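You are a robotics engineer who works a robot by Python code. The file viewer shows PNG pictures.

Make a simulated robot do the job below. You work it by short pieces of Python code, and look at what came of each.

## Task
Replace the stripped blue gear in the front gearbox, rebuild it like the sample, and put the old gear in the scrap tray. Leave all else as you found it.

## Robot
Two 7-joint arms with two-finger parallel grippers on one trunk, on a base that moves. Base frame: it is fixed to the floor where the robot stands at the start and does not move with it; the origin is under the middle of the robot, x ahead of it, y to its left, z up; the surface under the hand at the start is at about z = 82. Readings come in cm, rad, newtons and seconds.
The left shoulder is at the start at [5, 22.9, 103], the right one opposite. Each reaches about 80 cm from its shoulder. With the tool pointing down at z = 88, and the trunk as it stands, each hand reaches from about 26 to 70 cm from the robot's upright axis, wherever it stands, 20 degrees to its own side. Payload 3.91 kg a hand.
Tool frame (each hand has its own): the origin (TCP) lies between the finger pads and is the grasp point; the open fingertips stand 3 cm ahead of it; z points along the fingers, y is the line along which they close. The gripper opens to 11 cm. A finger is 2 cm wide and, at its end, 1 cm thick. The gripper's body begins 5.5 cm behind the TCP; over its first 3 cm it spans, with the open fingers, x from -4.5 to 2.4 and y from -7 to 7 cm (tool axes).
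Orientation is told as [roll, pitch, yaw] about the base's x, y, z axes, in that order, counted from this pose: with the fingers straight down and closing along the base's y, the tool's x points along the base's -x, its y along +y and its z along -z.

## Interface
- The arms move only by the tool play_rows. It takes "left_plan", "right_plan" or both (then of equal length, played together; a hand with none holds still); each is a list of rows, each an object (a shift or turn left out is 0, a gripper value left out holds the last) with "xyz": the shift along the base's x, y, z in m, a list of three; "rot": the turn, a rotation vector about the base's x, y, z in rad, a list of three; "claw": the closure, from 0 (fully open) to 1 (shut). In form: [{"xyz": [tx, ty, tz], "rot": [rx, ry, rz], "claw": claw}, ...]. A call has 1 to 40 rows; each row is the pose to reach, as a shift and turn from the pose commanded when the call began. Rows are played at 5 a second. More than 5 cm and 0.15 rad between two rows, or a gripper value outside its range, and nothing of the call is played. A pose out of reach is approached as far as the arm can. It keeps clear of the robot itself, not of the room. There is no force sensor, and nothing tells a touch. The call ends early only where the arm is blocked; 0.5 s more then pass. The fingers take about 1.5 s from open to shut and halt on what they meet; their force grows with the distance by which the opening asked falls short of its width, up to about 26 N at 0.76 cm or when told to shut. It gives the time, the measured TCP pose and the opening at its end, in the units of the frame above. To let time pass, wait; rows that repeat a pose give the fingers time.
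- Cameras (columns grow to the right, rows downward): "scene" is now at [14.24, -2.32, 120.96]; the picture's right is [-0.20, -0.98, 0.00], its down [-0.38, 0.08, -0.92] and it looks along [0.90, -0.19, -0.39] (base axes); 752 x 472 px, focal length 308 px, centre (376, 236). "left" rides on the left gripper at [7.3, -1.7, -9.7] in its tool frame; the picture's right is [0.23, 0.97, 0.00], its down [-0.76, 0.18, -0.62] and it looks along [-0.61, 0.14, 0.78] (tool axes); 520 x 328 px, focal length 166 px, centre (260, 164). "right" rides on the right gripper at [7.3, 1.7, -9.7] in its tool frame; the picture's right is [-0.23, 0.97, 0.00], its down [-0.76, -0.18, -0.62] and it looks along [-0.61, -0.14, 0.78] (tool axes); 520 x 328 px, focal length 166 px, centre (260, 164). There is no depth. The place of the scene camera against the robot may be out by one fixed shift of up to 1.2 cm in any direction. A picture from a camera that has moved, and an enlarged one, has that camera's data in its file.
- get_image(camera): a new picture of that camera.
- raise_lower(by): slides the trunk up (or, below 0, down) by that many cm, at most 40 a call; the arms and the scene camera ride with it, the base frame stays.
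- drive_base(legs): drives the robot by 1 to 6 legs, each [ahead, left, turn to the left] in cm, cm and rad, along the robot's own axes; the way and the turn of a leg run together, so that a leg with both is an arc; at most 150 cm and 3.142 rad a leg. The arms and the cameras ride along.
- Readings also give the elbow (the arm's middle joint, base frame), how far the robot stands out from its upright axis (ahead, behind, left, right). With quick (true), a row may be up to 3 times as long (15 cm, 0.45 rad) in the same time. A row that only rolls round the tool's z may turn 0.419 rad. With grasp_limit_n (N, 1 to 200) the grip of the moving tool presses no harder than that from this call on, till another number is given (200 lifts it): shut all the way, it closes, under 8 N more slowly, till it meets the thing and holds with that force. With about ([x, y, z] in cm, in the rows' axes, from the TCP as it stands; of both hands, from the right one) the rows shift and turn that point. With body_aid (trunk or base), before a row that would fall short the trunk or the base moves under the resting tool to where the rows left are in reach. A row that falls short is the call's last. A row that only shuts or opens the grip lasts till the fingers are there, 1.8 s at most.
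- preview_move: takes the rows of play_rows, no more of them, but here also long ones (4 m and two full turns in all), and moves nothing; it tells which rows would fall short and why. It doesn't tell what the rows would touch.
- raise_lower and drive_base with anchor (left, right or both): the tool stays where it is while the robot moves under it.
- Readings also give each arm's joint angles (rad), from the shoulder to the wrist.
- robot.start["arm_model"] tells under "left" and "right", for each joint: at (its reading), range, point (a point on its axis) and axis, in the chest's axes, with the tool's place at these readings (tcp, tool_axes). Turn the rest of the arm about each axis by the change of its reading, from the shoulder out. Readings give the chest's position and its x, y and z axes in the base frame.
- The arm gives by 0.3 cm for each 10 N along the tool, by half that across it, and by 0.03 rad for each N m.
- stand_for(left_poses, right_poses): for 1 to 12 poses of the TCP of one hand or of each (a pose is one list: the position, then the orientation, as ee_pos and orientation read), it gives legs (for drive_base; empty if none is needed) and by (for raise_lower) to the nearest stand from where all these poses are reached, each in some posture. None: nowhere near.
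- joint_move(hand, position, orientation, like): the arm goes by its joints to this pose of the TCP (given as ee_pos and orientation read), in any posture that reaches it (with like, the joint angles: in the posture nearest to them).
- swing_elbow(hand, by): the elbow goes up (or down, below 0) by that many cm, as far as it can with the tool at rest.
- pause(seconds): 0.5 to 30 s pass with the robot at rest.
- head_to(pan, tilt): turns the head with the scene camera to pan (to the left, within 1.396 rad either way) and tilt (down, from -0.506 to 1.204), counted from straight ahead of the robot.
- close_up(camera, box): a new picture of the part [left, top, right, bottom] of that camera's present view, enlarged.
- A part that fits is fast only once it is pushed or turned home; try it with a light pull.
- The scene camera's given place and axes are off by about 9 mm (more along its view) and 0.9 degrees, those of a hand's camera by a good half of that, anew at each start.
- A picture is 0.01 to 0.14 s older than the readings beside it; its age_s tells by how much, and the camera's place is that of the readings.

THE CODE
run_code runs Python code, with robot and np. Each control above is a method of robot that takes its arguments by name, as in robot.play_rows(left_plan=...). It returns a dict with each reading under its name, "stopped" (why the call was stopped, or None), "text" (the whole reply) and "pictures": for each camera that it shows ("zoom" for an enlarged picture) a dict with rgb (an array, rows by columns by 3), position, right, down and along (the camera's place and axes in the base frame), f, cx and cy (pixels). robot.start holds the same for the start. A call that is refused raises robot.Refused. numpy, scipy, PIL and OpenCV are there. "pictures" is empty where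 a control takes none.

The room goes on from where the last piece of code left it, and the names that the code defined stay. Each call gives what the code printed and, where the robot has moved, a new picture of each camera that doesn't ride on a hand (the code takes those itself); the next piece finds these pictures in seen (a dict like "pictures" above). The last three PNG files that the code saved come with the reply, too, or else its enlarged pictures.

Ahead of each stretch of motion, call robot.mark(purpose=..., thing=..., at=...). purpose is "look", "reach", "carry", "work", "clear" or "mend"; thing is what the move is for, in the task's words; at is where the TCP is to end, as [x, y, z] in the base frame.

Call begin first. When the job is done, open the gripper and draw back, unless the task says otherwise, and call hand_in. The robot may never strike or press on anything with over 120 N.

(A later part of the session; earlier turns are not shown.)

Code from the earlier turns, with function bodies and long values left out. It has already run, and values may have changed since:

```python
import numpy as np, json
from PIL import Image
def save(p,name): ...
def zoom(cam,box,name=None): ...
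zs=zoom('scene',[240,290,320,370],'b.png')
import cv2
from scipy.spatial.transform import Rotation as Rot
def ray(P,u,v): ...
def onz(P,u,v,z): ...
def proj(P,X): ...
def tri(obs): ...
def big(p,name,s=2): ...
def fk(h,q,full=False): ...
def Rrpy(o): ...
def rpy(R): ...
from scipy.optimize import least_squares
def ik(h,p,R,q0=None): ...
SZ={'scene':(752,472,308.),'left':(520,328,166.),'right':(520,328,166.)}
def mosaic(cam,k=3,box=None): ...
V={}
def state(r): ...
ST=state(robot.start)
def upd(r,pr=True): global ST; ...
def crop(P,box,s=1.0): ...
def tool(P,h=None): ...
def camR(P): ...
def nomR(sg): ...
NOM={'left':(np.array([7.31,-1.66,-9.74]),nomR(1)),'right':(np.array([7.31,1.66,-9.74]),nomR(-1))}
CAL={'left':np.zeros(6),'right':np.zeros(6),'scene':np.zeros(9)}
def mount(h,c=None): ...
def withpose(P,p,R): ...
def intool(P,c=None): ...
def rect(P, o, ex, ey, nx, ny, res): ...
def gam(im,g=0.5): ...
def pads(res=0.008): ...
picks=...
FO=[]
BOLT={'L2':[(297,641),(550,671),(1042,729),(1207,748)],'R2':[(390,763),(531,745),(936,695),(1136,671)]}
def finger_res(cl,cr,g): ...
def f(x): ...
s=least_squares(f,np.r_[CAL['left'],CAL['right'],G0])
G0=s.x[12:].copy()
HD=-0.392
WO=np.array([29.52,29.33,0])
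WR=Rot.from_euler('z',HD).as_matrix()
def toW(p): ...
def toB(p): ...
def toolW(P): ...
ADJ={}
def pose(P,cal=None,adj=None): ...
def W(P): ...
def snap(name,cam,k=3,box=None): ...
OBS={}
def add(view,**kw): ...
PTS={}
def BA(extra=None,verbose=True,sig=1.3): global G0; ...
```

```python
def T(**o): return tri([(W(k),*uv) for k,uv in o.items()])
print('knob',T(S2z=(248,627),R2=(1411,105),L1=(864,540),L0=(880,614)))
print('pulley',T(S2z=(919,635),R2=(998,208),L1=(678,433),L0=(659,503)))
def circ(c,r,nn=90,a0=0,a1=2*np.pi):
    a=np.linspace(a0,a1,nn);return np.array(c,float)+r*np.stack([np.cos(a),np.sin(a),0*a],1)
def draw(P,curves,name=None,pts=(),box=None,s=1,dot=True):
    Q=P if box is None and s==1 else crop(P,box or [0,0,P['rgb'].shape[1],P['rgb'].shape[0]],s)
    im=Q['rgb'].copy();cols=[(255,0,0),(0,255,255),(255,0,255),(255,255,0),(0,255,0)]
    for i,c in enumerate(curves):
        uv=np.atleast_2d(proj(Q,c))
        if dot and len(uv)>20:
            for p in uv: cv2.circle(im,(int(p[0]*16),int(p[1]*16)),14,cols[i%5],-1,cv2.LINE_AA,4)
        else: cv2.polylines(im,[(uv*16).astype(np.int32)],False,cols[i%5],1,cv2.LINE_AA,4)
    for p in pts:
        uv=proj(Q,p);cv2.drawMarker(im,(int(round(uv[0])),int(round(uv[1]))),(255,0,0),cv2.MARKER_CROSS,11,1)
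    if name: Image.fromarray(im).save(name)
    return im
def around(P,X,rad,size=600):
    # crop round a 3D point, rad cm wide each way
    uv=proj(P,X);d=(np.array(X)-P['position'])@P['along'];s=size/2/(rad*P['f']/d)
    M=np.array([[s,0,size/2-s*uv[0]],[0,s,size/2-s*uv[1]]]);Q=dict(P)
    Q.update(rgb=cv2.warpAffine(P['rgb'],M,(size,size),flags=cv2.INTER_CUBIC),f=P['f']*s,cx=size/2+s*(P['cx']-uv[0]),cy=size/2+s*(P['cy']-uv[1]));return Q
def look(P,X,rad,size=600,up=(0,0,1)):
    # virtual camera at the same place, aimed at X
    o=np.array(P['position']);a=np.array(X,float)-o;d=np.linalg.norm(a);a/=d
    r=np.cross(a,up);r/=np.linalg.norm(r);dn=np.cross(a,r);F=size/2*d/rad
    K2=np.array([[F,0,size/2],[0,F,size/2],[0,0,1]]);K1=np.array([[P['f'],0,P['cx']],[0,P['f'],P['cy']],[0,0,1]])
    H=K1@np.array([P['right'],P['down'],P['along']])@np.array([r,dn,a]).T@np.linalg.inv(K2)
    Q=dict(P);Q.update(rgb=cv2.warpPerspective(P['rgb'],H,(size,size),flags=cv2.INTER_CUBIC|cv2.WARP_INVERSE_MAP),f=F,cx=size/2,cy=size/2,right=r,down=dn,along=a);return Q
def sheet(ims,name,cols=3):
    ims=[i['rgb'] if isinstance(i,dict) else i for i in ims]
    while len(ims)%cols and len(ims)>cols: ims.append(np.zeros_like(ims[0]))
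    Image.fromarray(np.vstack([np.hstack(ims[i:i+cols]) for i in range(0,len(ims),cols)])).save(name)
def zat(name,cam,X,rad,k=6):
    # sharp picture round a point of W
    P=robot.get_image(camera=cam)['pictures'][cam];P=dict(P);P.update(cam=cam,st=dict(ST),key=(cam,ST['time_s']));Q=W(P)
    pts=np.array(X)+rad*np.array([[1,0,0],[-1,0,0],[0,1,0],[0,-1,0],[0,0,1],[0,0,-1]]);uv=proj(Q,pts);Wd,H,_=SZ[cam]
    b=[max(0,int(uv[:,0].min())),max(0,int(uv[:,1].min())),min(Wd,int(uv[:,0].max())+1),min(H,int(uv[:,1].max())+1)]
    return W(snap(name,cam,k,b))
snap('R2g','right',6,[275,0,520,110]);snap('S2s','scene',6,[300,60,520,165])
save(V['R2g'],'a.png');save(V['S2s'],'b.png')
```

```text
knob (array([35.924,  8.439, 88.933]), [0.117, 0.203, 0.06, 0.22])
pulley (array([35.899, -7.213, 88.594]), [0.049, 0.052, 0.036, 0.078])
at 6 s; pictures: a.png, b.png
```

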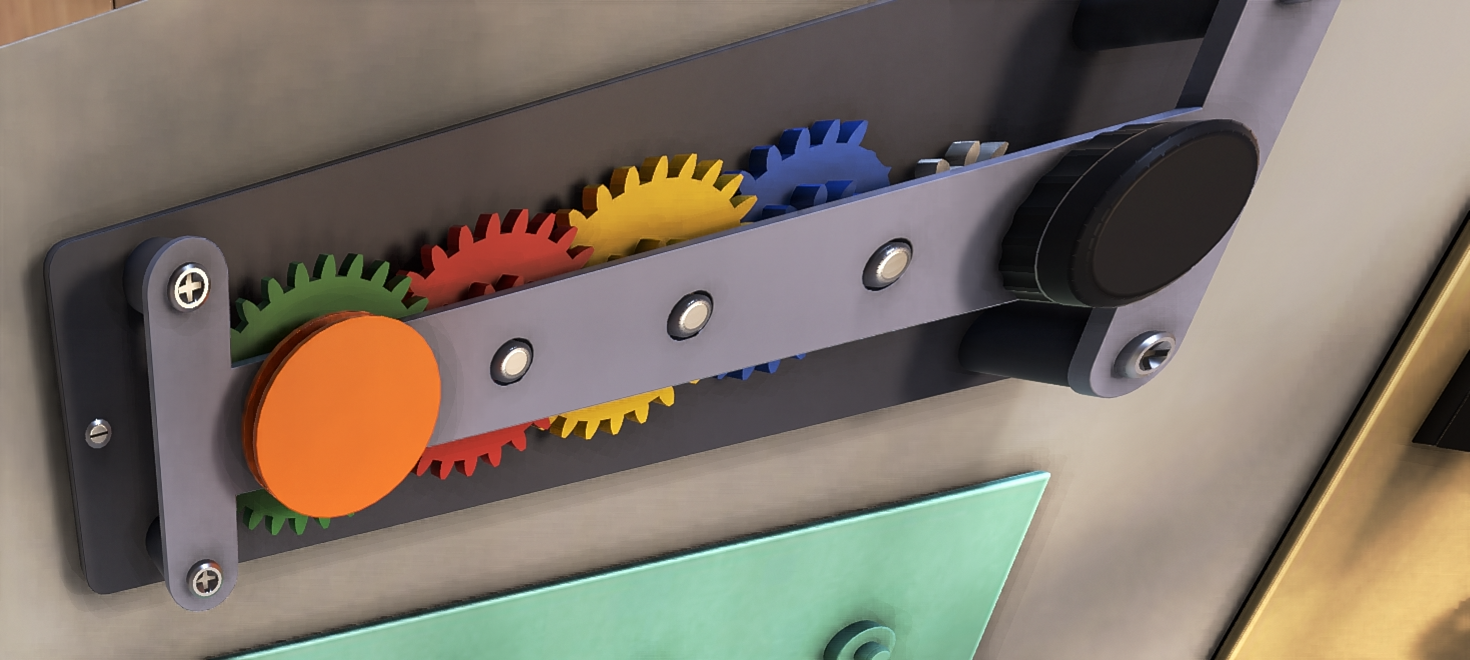

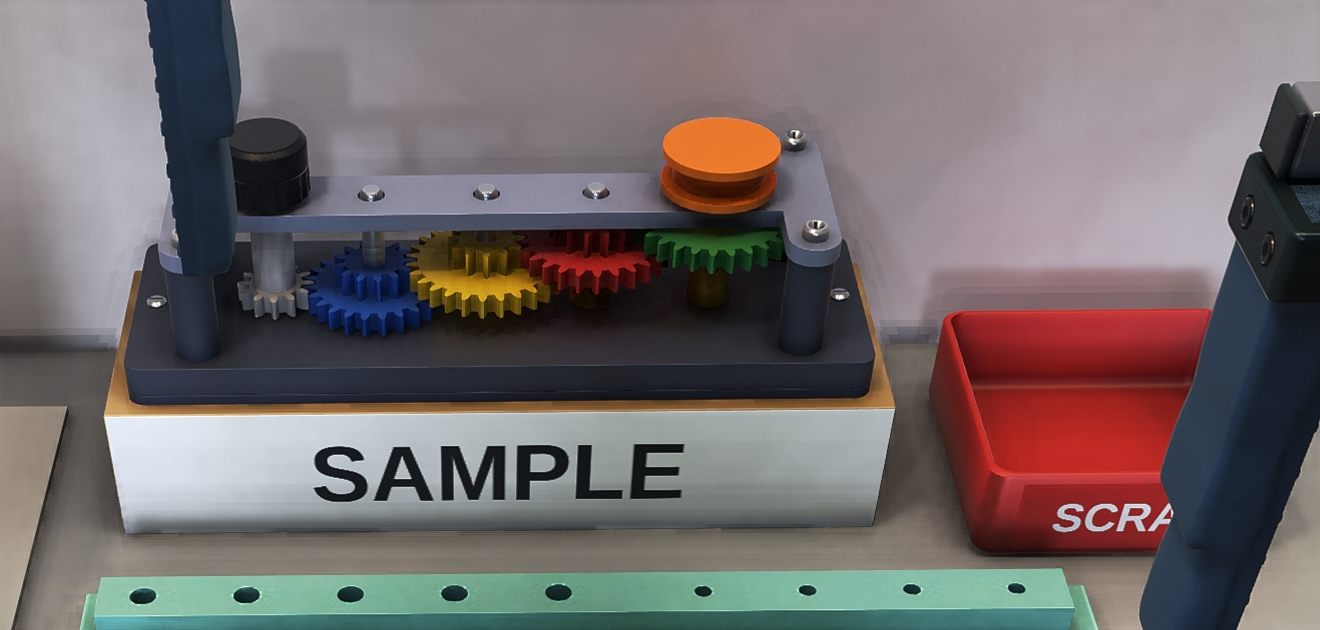

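```python
from scipy.ndimage import map_coordinates,gaussian_filter1d
def edges(P,uv,nrm,rng,pol=0,ch=None):
    t=np.arange(-rng-3,rng+3.01,0.25);tan=np.stack([-nrm[:,1],nrm[:,0]],1);prof=0
    im=np.sqrt(P['rgb'].astype(np.float32)) if ch is None else ch
    for o in (-1.5,0,1.5):
        S=uv[:,None,:]+t[None,:,None]*nrm[:,None,:]+o*tan[:,None,:]
        prof=prof+cv2.remap(im,S[...,0].astype(np.float32),S[...,1].astype(np.float32),cv2.INTER_LINEAR)
    if prof.ndim==2: prof=prof[...,None]
    g=gaussian_filter1d(prof,4,axis=1,order=1)
    m=np.linalg.norm(g,axis=2) if pol==0 else pol*g.sum(2)
    m=m*(np.abs(t)<=rng);i=m.argmax(1);st=m[np.arange(len(i)),i]
    H,Wd=P['rgb'].shape[:2];ok=(np.abs(t[i])<rng-0.2)&(uv[:,0]>3)&(uv[:,1]>3)&(uv[:,0]<Wd-4)&(uv[:,1]<H-4)&(st>0.25*np.median(st))
    return uv+t[i][:,None]*nrm,ok
def fitc(model,x0,free=None,rngs=(8,4,2.5),prior=None,pr=True):
    # model(x)-> list of (P, 3D curve, polarity)
    x=np.array(x0,float);free=list(range(len(x))) if free is None else list(free)
    for rng in rngs:
        E=[]
        for P,c,pol in model(x):
            uv=proj(P,c);tn=np.gradient(uv,axis=0);tn/=np.linalg.norm(tn,axis=1,keepdims=True);nr=np.stack([tn[:,1],-tn[:,0]],1)
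            if pol!=0 and np.sum((uv-uv.mean(0))*nr)<0: nr=-nr
            e,ok=edges(P,uv,nr,rng,pol);E.append((e,nr,ok))
        def f(y):
            xx=x.copy();xx[free]=y
            r=np.concatenate([((proj(P,c)-e)*nr).sum(1)[ok] for (P,c,pol),(e,nr,ok) in zip(model(xx),E)])
            return r if prior is None else np.r_[r,prior(xx)]
        s=least_squares(f,x[free],loss='cauchy',f_scale=max(0.5,rng/4));x[free]=s.x
    if pr: print(x,'n',len(s.fun),'med',np.median(np.abs(s.fun)).round(2))
    return x
def fitcircle(views,c,r,free=(0,1,2,3),pol=0,rngs=(8,4,2.5),arc=None,pr=True):
    Ps=[W(v) if isinstance(v,str) else v for v in views]
    def model(x):
        out=[]
        for P in Ps:
            if arc is None: out.append((P,circ(x[:3],x[3],80),pol))
            else:
                d=np.array(c)-P['position'];a=np.arctan2(d[1],d[0])+arc[0];out.append((P,circ(x[:3],x[3],60,a-arc[1],a+arc[1]),pol))
        return out
    return fitc(model,np.r_[c,r],free,rngs,pr=pr)
V['zs0']=dict(zs,cam='scene',st=V['S0']['st'],key=V['S0']['key'])
vs=['S2z','R2g','L1','L0']
pul=fitcircle(vs,[35.9,-7.2,88.6],2.0)
kn=fitcircle(vs,[35.92,8.44,88.9],1.45)
hole=[fitcircle(['S2z','R2g'],[35.95,v,87.1],0.45,rngs=(3,2),pol=1) for v in (-2.97,0.83,4.83)]
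ims=[draw(look(W(v),[36,-8,87.5],4.5),[circ(pul[:3],pul[3]),circ(hole[0][:3],hole[0][3],30)]) for v in ('S2z','R2g','L0')]+[draw(look(W(v),[36,8.4,87.5],4.5),[circ(kn[:3],kn[3]),circ(hole[2][:3],hole[2][3],30)]) for v in ('S2z','R2g','L0')]
sheet(ims,'a.png')
```

```text
[35.989 -7.179 88.68   2.006] n 312 med 0.62
[36.023  8.463 89.061  1.474] n 258 med 0.41
[35.997 -2.963 87.088  0.473] n 151 med 0.33
[36.01   0.859 87.076  0.473] n 152 med 0.51
[35.974  4.841 87.08   0.475] n 114 med 0.21
at 6 s; pictures: a.png
```

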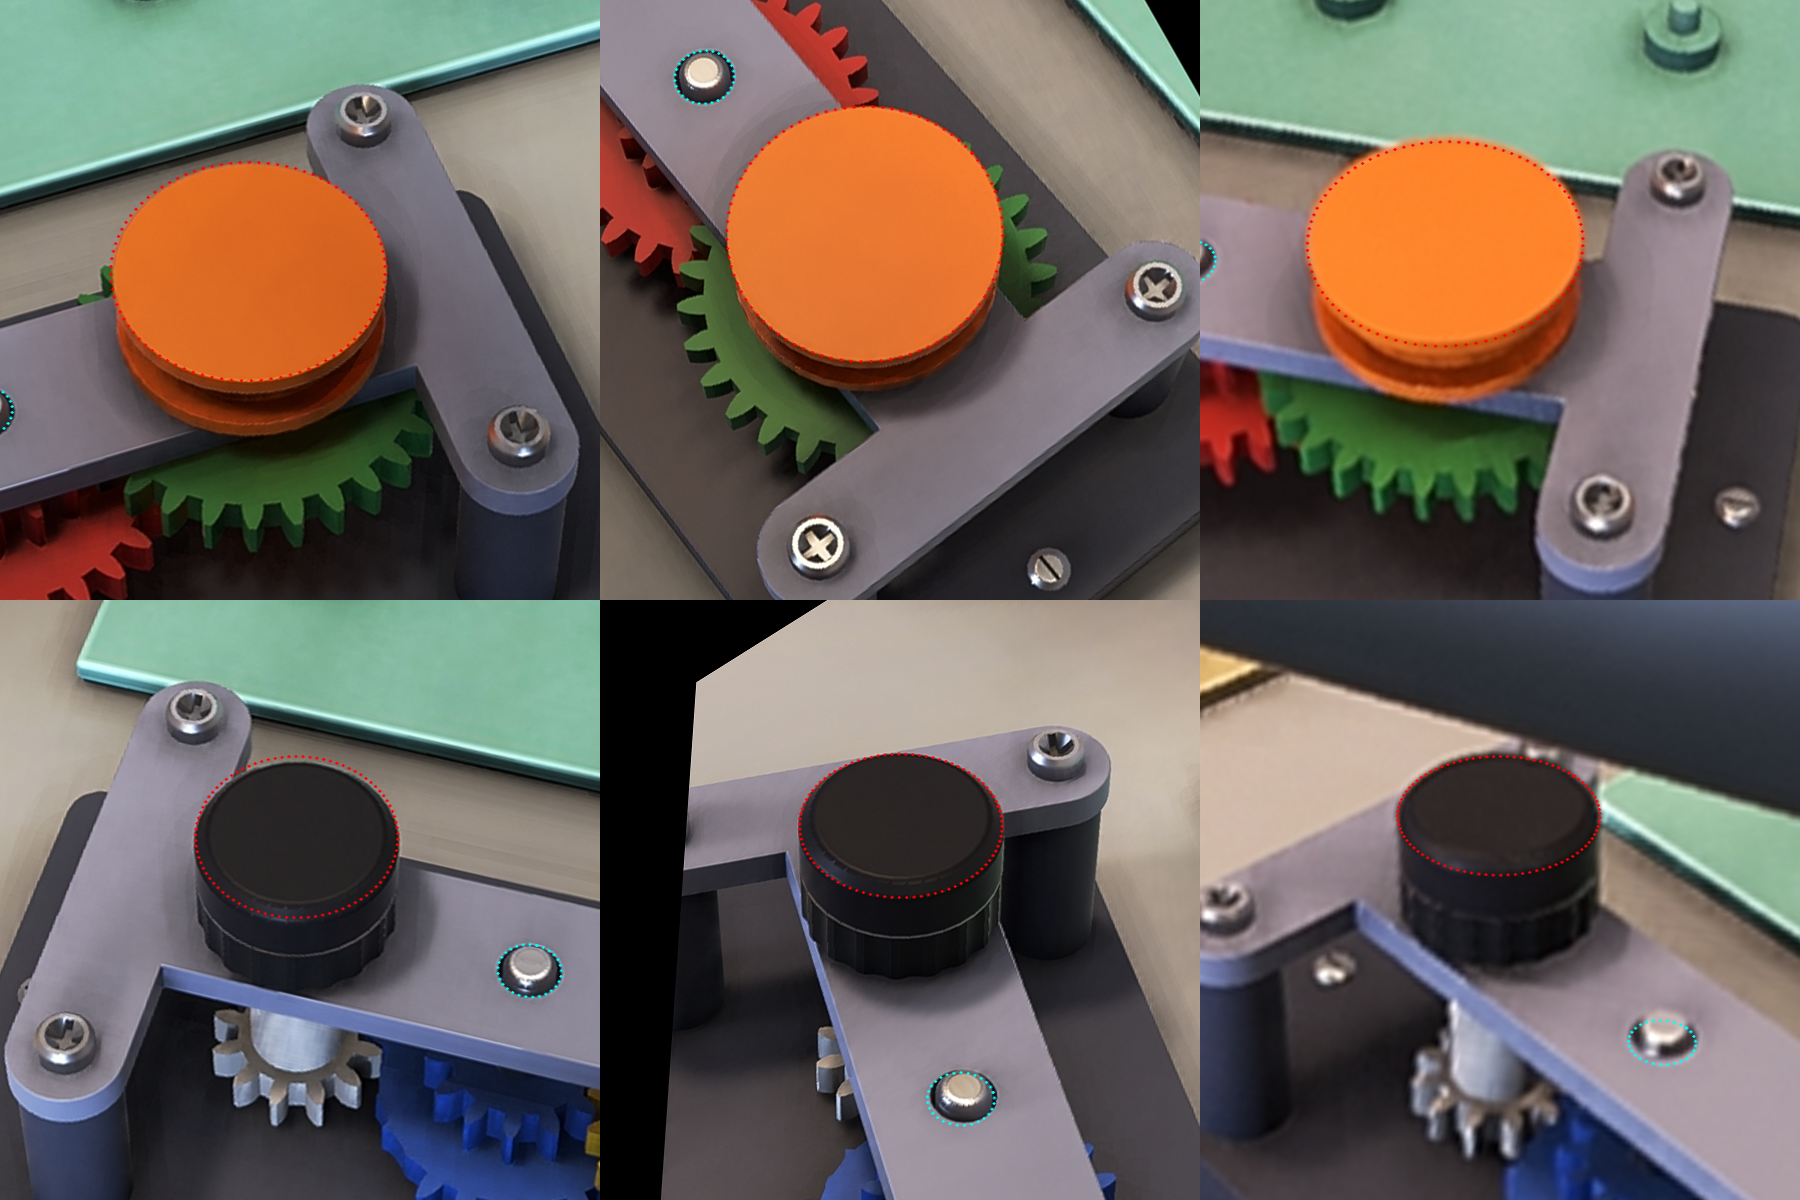

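```python
from scipy.spatial.transform import Slerp
def Rw(yaw=0,pitch=0,roll=0): return Rrpy([roll,pitch,yaw])
CMD={};CLAW={'left':0.,'right':0.}
for h,k in (('left','L2'),('right','R2')):
    p,R=V[k]['T0'];a=ADJ[V[k]['key']];CMD[h]=(p+a[:3],Rw())
print(CMD)
def meas(h): return toW(ST[h+'_ee_pos']),WR.T@Rrpy(ST[h+'_orientation'])
def gap2claw(g): return float(np.clip(1-g/11.,0,1))
def path(h,wps,smooth=True,start=None):
    # wps: dicts with p,R,gap,v (cm per row),w (rad per row),n (least rows)
    p,R=CMD[h] if start is None else start[:2];c=CLAW[h] if start is None else start[2];ts=[0];Ps=[np.array(p)];Rs=[R];Cs=[c]
    for w in wps:
        p2=np.array(w.get('p',p),float);R2=w.get('R',R);c2=gap2claw(w['gap']) if 'gap' in w else c
        d=max(np.linalg.norm(p2-p)/w.get('v',3.5),Rot.from_matrix(R2@R.T).magnitude()/w.get('w',0.135),abs(c2-c)/0.14,w.get('n',1e-3))
        ts.append(ts[-1]+d);Ps.append(p2);Rs.append(R2);Cs.append(c2);p,R,c=p2,R2,c2
    N=max(1,int(np.ceil(ts[-1]-1e-6)));t=np.linspace(0,ts[-1],N+1);Ps=np.array(Ps)
    P=np.stack([np.interp(t,ts,Ps[:,i]) for i in range(3)],1);C=np.interp(t,ts,Cs);Q=Slerp(ts,Rot.from_matrix(Rs))(np.clip(t,0,ts[-1]))
    if smooth and N>=3:
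        idx=np.clip(np.arange(-2,N+3),0,N);wt=np.array([.25,.5,.25])
        return [(wt@P[idx[i:i+3]],Q[idx[i:i+3]].mean(wt).as_matrix(),float(wt@C[idx[i:i+3]])) for i in range(1,N+3)]
    return [(P[i],Q[i].as_matrix(),float(C[i])) for i in range(1,N+1)]
def rows(h,poses):
    p0,R0=CMD[h]
    return [{'xyz':[float(x) for x in WR@(p-p0)/100],'rot':[float(x) for x in WR@Rot.from_matrix(R@R0.T).as_rotvec()],'claw':float(np.clip(c,0,1))} for p,R,c in poses]
def pv(h,*wps):
    ps=[(np.array(p,float),R,CLAW[h]) for p,R in wps]
    r=robot.preview_move(**{h+'_plan':rows(h,ps)});print(r['text']);return r
for v in (-7.07,-10.7,-17.9,-2.07):
    print(v);pv('right',([63.2,v,87.3],Rw()))
print('scrap');pv('right',([76,-22,90],Rw(0,-0.7)))
print(T(S2s=(1100,472),R2z=(860,590)))
Q=W('S2s');print([onz(Q,*p,82.2) for p in [(985,553),(125,533),(875,528)]],[onz(Q,*p,85) for p in [(995,472),(948,315),(1205,311)]])
Q=W('L2');print([onz(Q,*p,85) for p in [(118,393),(305,418),(195,512)]],[onz(Q,*p,82.2) for p in [(168,373),(325,400)]])
```

```text
{'left': (array([ 48.95 ,  12.591, 106.582]), array([[-1.,  0.,  0.],
       [ 0.,  1.,  0.],
       [ 0.,  0., -1.]])), 'right': (array([ 37.597, -17.91 , 104.892]), array([[-1.,  0.,  0.],
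       [ 0.,  1.,  0.],
       [ 0.,  0., -1.]]))}
-7.07
every row is in reach
-10.7
every row is in reach
-17.9
every row is in reach
-2.07
right hand would fall short: row 1 (row 1: the arm is stretched; short by 0.7 cm and 0.0 rad; no clear posture reaches the last pose from here; it does with the base 10.0 cm ahead and 0.0 to the left; it does with the tool turned by [0.192, -0.489, 0.0] rad about the base axes; with body_aid the robot looks for a place from which the rows are in reach)
scrap
every row is in reach
(array([ 73.125, -23.589,  81.432]), [0.057, 0.057])
[array([ 67.105, -17.861,  82.2  ]), array([68.717, 13.763, 82.2  ]), array([ 68.665, -14.07 ,  82.2  ])] [array([ 68.   , -17.773,  85.   ]), array([ 78.508, -17.864,  85.   ]), array([ 78.644, -27.952,  85.   ])]
[array([ 67.686, -28.374,  85.   ]), array([ 66.985, -16.858,  85.   ]), array([ 78.6  , -28.474,  85.   ])] [array([ 67.391, -27.64 ,  82.2  ]), array([ 67.234, -17.459,  82.2  ])]
at 6 s; pictures: scene
```

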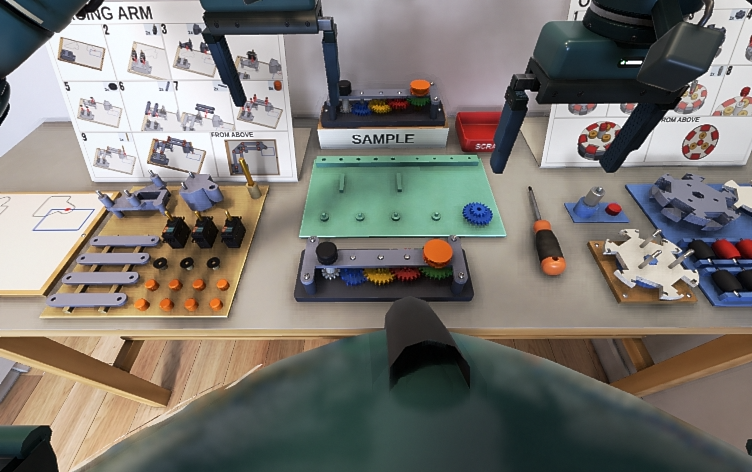

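```python
LOG=[]
def play(left=None,right=None,**kw):
    pl={h:list(p) for h,p in (('left',left),('right',right)) if p}
    N=max(len(p) for p in pl.values())
    for h in pl: pl[h]+=[pl[h][-1]]*(N-len(pl[h]))
    for i in range(0,N,40):
        r=robot.play_rows(**{h+'_plan':rows(h,p[i:i+40]) for h,p in pl.items()},**kw);upd(r,False)
        for h,p in pl.items():
            q=p[i:i+40][-1];CMD[h]=(np.array(q[0]),np.array(q[1]));CLAW[h]=q[2]
        if r['stopped'] or 'short' in r['text']: print('!!',r['text']);break
    for h in pl:
        p,R=meas(h);e=Rot.from_matrix(R@CMD[h][1].T).as_rotvec()
        LOG.append((h,ST['time_s'],CMD[h],p,R,ST[h+'_joint angles'],ST['chest position']))
        print(f"t{ST['time_s']} {h} n{N} at {p.round(2)} rpy {rpy(R).round(3)} err {(p-CMD[h][0]).round(2)} {e.round(3)} gap {ST[h+'_finger_gap']} q {ST[h+'_joint angles']} H {ST['chest position'][2]}")
    return r
def mark(purpose,thing,p): robot.mark(purpose=purpose,thing=thing,at=[round(float(x),1) for x in toB(p)])
mark('reach','orange pulley of the front gearbox',[35.97,-7.18,90.4])
play(right=path('right',[dict(p=[35.97,-7.18,95.5],gap=5.4,v=2.8),dict(p=[35.97,-7.18,93.0],v=1.5)]))
snap('R3','right',3);P=zat('R3z','right',[36,-6,88],6);save(V['R3'],'a.png');save(P,'b.png')
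```

```text
t8.5 right n9 at [35.91 -7.2  93.18] rpy [-0.003  0.003  0.001] err [-0.06 -0.02  0.18] [-0.003  0.003  0.001] gap 5.51 q [1.546, 0.532, -1.47, 2.058, -1.545, 1.663, -1.614] H 109.88
at 9 s; pictures: scene, a.png, b.png
```

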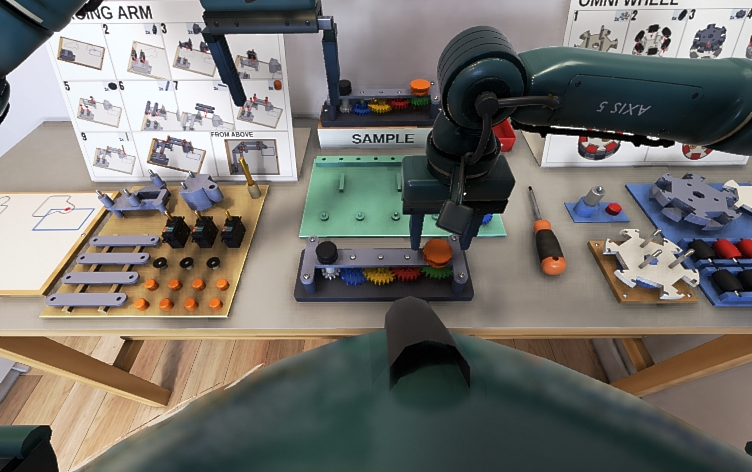

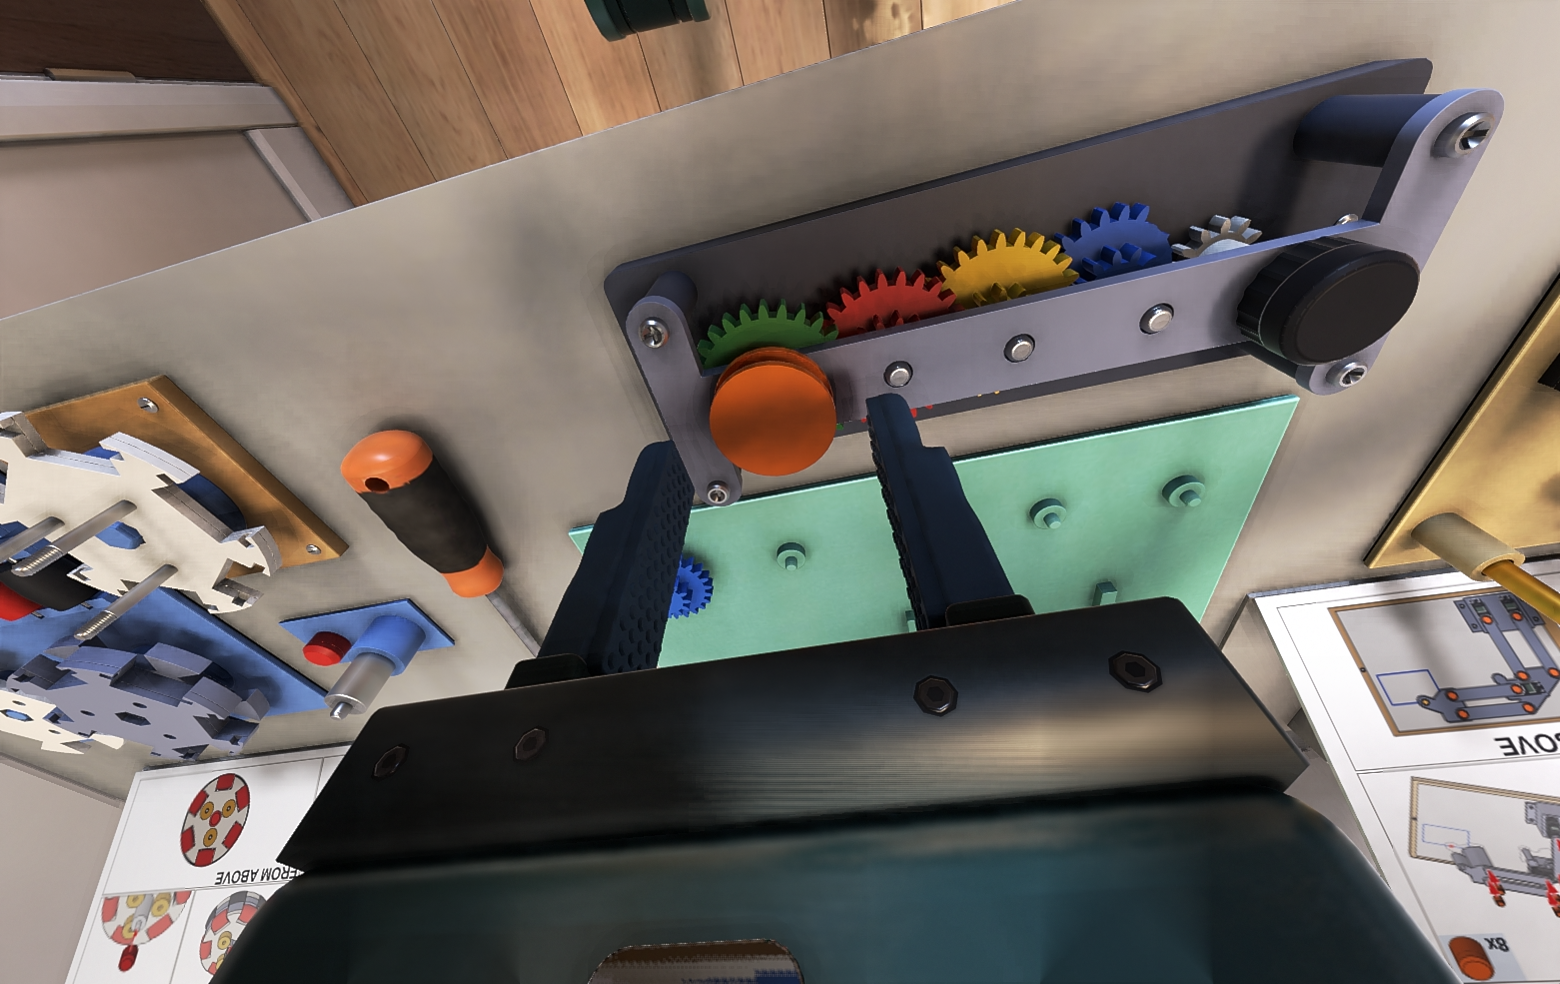

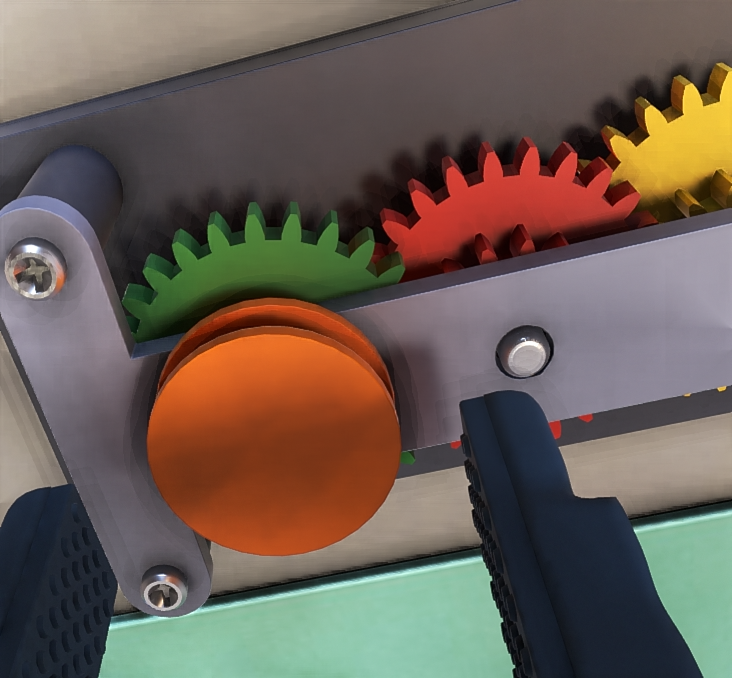

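```python
add('R3',FR=(654,333),BR=(717,494),BL=(1354,375),FL=(1474,132),pr=(899,375),py=(1021,349),pb=(1160,319),p4=(791,564),p2=(1054,522),p1=(1190,499),mFL=(1298,397),mFR=(569,530),dh=(377,484))
_=BA()
def tpose(P):
    if isinstance(P,str): P=V[P]
    pose(P);a=ADJ.get(P['key'],np.zeros(6));p,R=P['T0'];return p+a[:3],Rot.from_rotvec(a[3:]).as_matrix()@R
def fingers(p,R,g):
    out=[]
    for sy in (-1,1):
        y=sy*(g/2+0.04);out.append(np.array([[.95,y,-2],[.95,y,3],[-.95,y,3],[-.95,y,-2]])@R.T+p)
    return out
print(tpose('R3')[0],rpy(tpose('R3')[1]))
pul=fitcircle(['S2z','R2g','L1','L0','R3z'],pul[:3],2.0)
snap('R3f','right',6,[185,120,330,225])
snap('S3','scene',6,[400,200,500,295])
p,R=tpose('R3')
draw(W('R3f'),fingers(p,R,5.5)+[circ(pul[:3],pul[3])],'a.png',s=1.5);draw(W('S3'),fingers(p,R,5.5)+[circ(pul[:3],pul[3])],'b.png',s=1.5);
```

```text
FR [ 32.748 -10.167  87.51 ] 6 [1.1 0.6 0.4 0.5 0.8 0.7]
BR [ 39.126 -10.209  87.583] 5 [0.4 0.1 0.2 1.3 0.8]
BL [39.192 11.042 87.554] 5 [0.8 0.7 0.3 1.7 1.9]
pr [35.939 -2.991 87.393] 5 [0.5 0.2 1.8 0.8 0.7]
py [35.949  0.806 87.385] 6 [0.2 0.3 0.7 1.2 0.7 0.7]
pb [35.962  4.808 87.368] 6 [1.2 0.4 0.8 0.9 1.1 0.5]
bsR [ 35.896 -11.992  83.616] 3 [0.3 0.1 0.3]
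p4 [47.786 -9.246 83.469] 6 [1.5 0.9 0.3 0.8 1.1 0.1]
p3 [47.783 -2.036 83.49 ] 5 [1.5 1.5 1.  1.  1.1]
p2 [47.768  4.369 83.529] 5 [1.4 0.8 0.4 1.9 1. ]
p1 [47.774 10.756 83.529] 5 [1.3 1.5 1.  1.9 1.1]
ng [ 47.751 -16.458  84.608] 4 [0.7 1.1 1.  1.3]
h4 [ 63.114 -17.869  83.672] 3 [0.5 0.4 0.6]
h3 [ 63.252 -14.318  83.561] 3 [0.8 0.3 0.2]
h2 [ 63.197 -10.674  83.611] 3 [0.7 0.4 0.2]
h1 [63.062 -7.055 83.715] 2 [0.9 0.4]
H1 [63.156 12.366 83.658] 3 [0.5 0.3 0.5]
H2 [63.166  8.752 83.651] 3 [0.4 0.4 0.7]
mFR [ 43.505 -20.719  82.501] 3 [0.9 1.  1.7]
mFL [43.673 14.738 82.435] 4 [2.1 0.8 0.9 0.6]
tip [ 55.677 -28.402  82.468] 5 [0.6 1.6 0.4 1.5 1. ]
dh [ 36.933 -25.445  85.19 ] 4 [0.8 1.1 0.5 0.6]
FL [32.719 11.031 87.551] 5 [0.8 0.7 0.6 1.1 0.6]
H3 [63.243  5.161 83.581] 2 [0. 0.]
H4 [63.176  1.545 83.636] 2 [0.1 0.3]
L [-0.511  0.237  0.863 -0.004  0.005  0.002] [0.04  0.017 0.079 0.001 0.001 0.001]
R [ 0.488  0.393  0.446  0.004 -0.005  0.006] [0.046 0.019 0.081 0.001 0.001 0.001]
S [-0.724  0.195 -1.249  0.002 -0.008  0.007 -0.362  0.283  0.335]
G [ 0.419 -0.542  2.603  0.045  2.994 -0.93   2.296 -6.338  2.515  4.59 ] med err 0.7341146468325259
('left', 0.0) [ 0.055 -0.018  0.016  0.    -0.     0.   ]
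('left', 1.4) [ 0.016 -0.013  0.004  0.    -0.    -0.   ]
('left', 6.5) [-0.021  0.007  0.003 -0.     0.    -0.   ]
('right', 1.4) [ 0.01  -0.026 -0.015 -0.     0.    -0.   ]
('right', 6.5) [-0.05   0.063  0.035  0.001  0.001  0.   ]
('right', 8.5) [-0.005 -0.015 -0.046 -0.001 -0.     0.   ]
('scene', 6.5) [-0.004  0.003  0.003  0.    -0.    -0.   ]
[35.982 -7.158 93.163] [-0.004  0.002  0.   ]
[35.968 -7.196 88.78   2.   ] n 370 med 0.57
at 9 s; pictures: a.png, b.png
```

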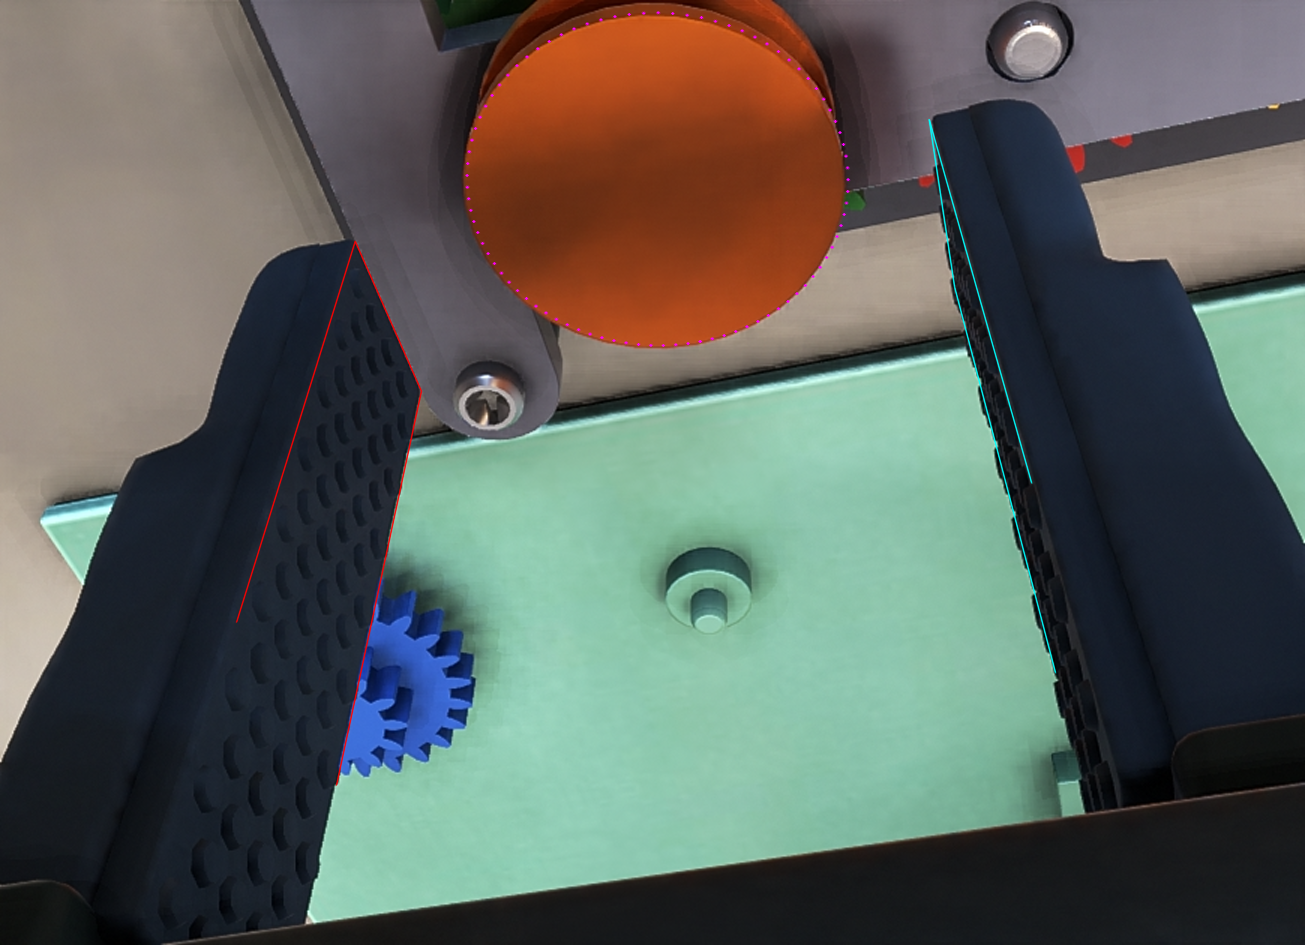

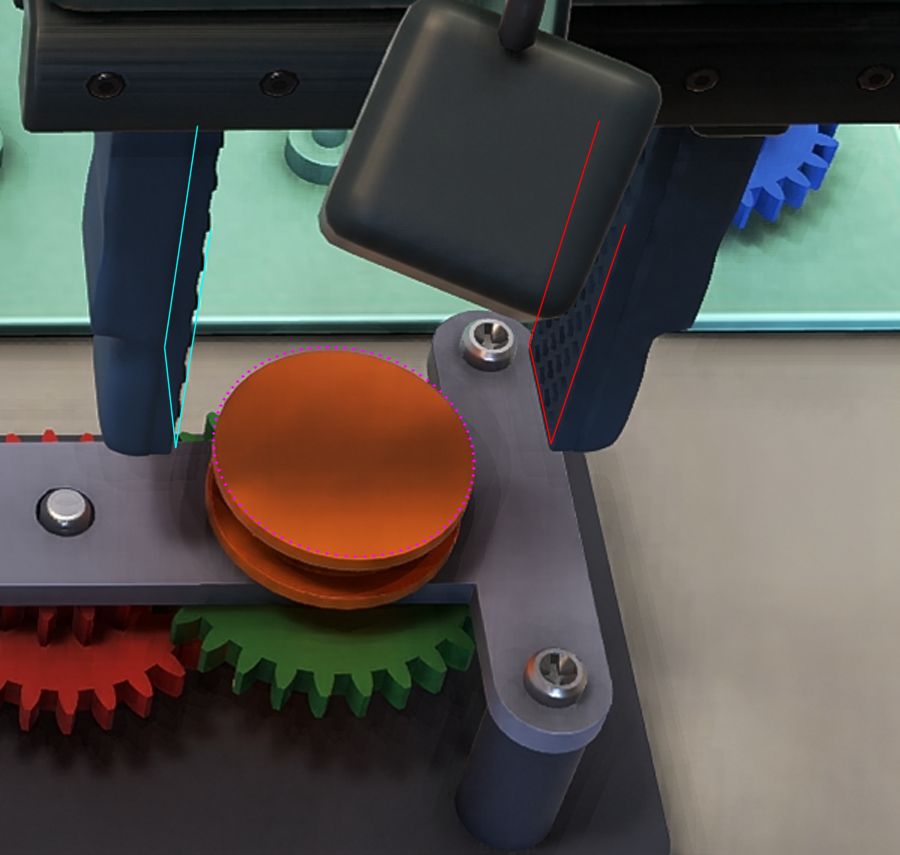

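```python
def grip(h,g,n=1): return [(CMD[h][0].copy(),CMD[h][1].copy(),gap2claw(g))]*n
def chain(h,*segs):
    # segs: lists of waypoints, or a number = a grip row at rest
    out=[];st=(CMD[h][0],CMD[h][1],CLAW[h])
    for s in segs:
        if np.isscalar(s): out.append((st[0],st[1],gap2claw(s)))
        else: out+=path(h,s,start=st)
        st=out[-1]
    return out
play(right=chain('right',[dict(p=[35.96,-7.21,90.25],v=1.0)],3.0))
snap('R4','right',6,[200,100,330,215]);snap('S4','scene',6,[400,215,490,295])
mark('work','orange pulley of the front gearbox',[35.97,-7.2,91.4])
play(right=chain('right',[dict(p=[35.96,-7.21,91.25],v=0.25)]))
snap('R5','right',6,[200,100,330,215]);snap('S5','scene',6,[400,215,490,295])
sheet([V['R4'],V['R5']],'a.png');sheet([V['S4'],V['S5']],'b.png')
```

```text
t10.5 right n6 at [36.08 -7.1  90.3 ] rpy [-0.001  0.003  0.001] err [0.12 0.11 0.05] [-0.001  0.003  0.001] gap 3.92 q [1.496, 0.538, -1.51, 2.061, -1.614, 1.623, -1.62] H 109.88
t12.0 right n6 at [36.04 -7.2  91.25] rpy [-0.003  0.003  0.001] err [0.08 0.01 0.  ] [-0.003  0.003  0.001] gap 3.92 q [1.511, 0.536, -1.496, 2.061, -1.592, 1.639, -1.618] H 109.88
at 12 s; pictures: scene, a.png, b.png
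```

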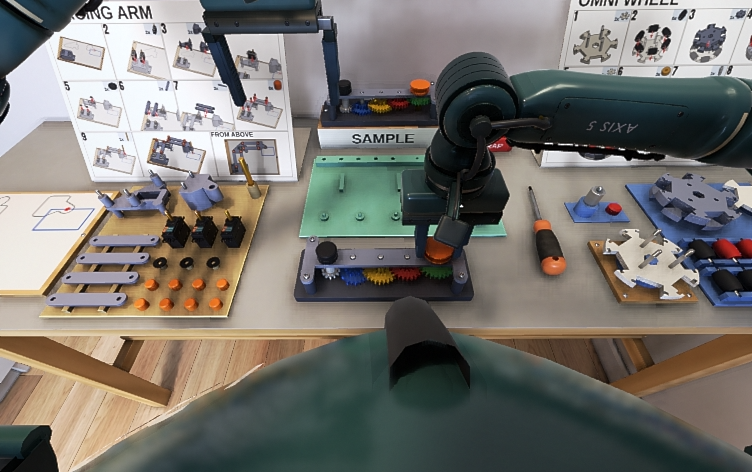

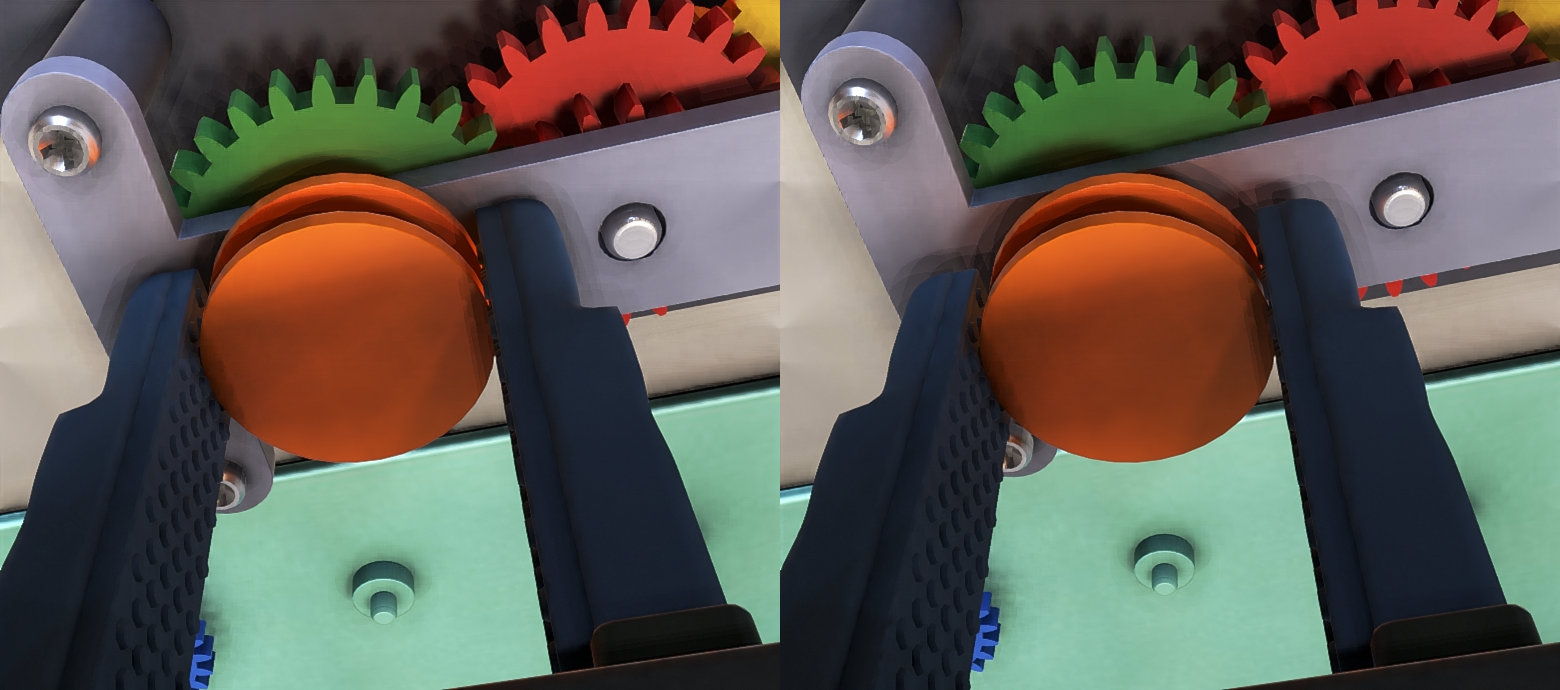

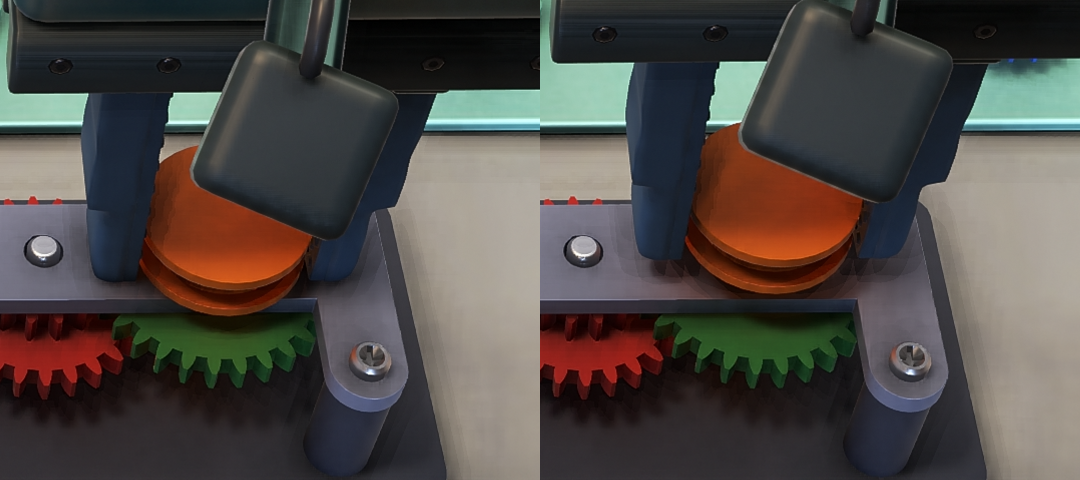

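```python
mark('carry','orange pulley of the front gearbox',[35.97,-7.2,96.3])
play(right=chain('right',[dict(p=[35.96,-7.21,92.3],v=0.6),dict(p=[35.96,-7.21,96.3],v=1.5)]))
snap('R6','right',6,[200,70,330,180]);snap('S6','scene',6,[385,200,500,295])
big(V['R6'],'a.png',1.5);big(V['S6'],'b.png',1.8)
```

```text
t13.7 right n7 at [36.   -7.1  96.33] rpy [-0.003  0.003  0.001] err [0.04 0.11 0.03] [-0.003  0.003  0.001] gap 3.92 q [1.597, 0.525, -1.412, 2.046, -1.468, 1.716, -1.613] H 109.88
at 14 s; pictures: scene, a.png, b.png
```

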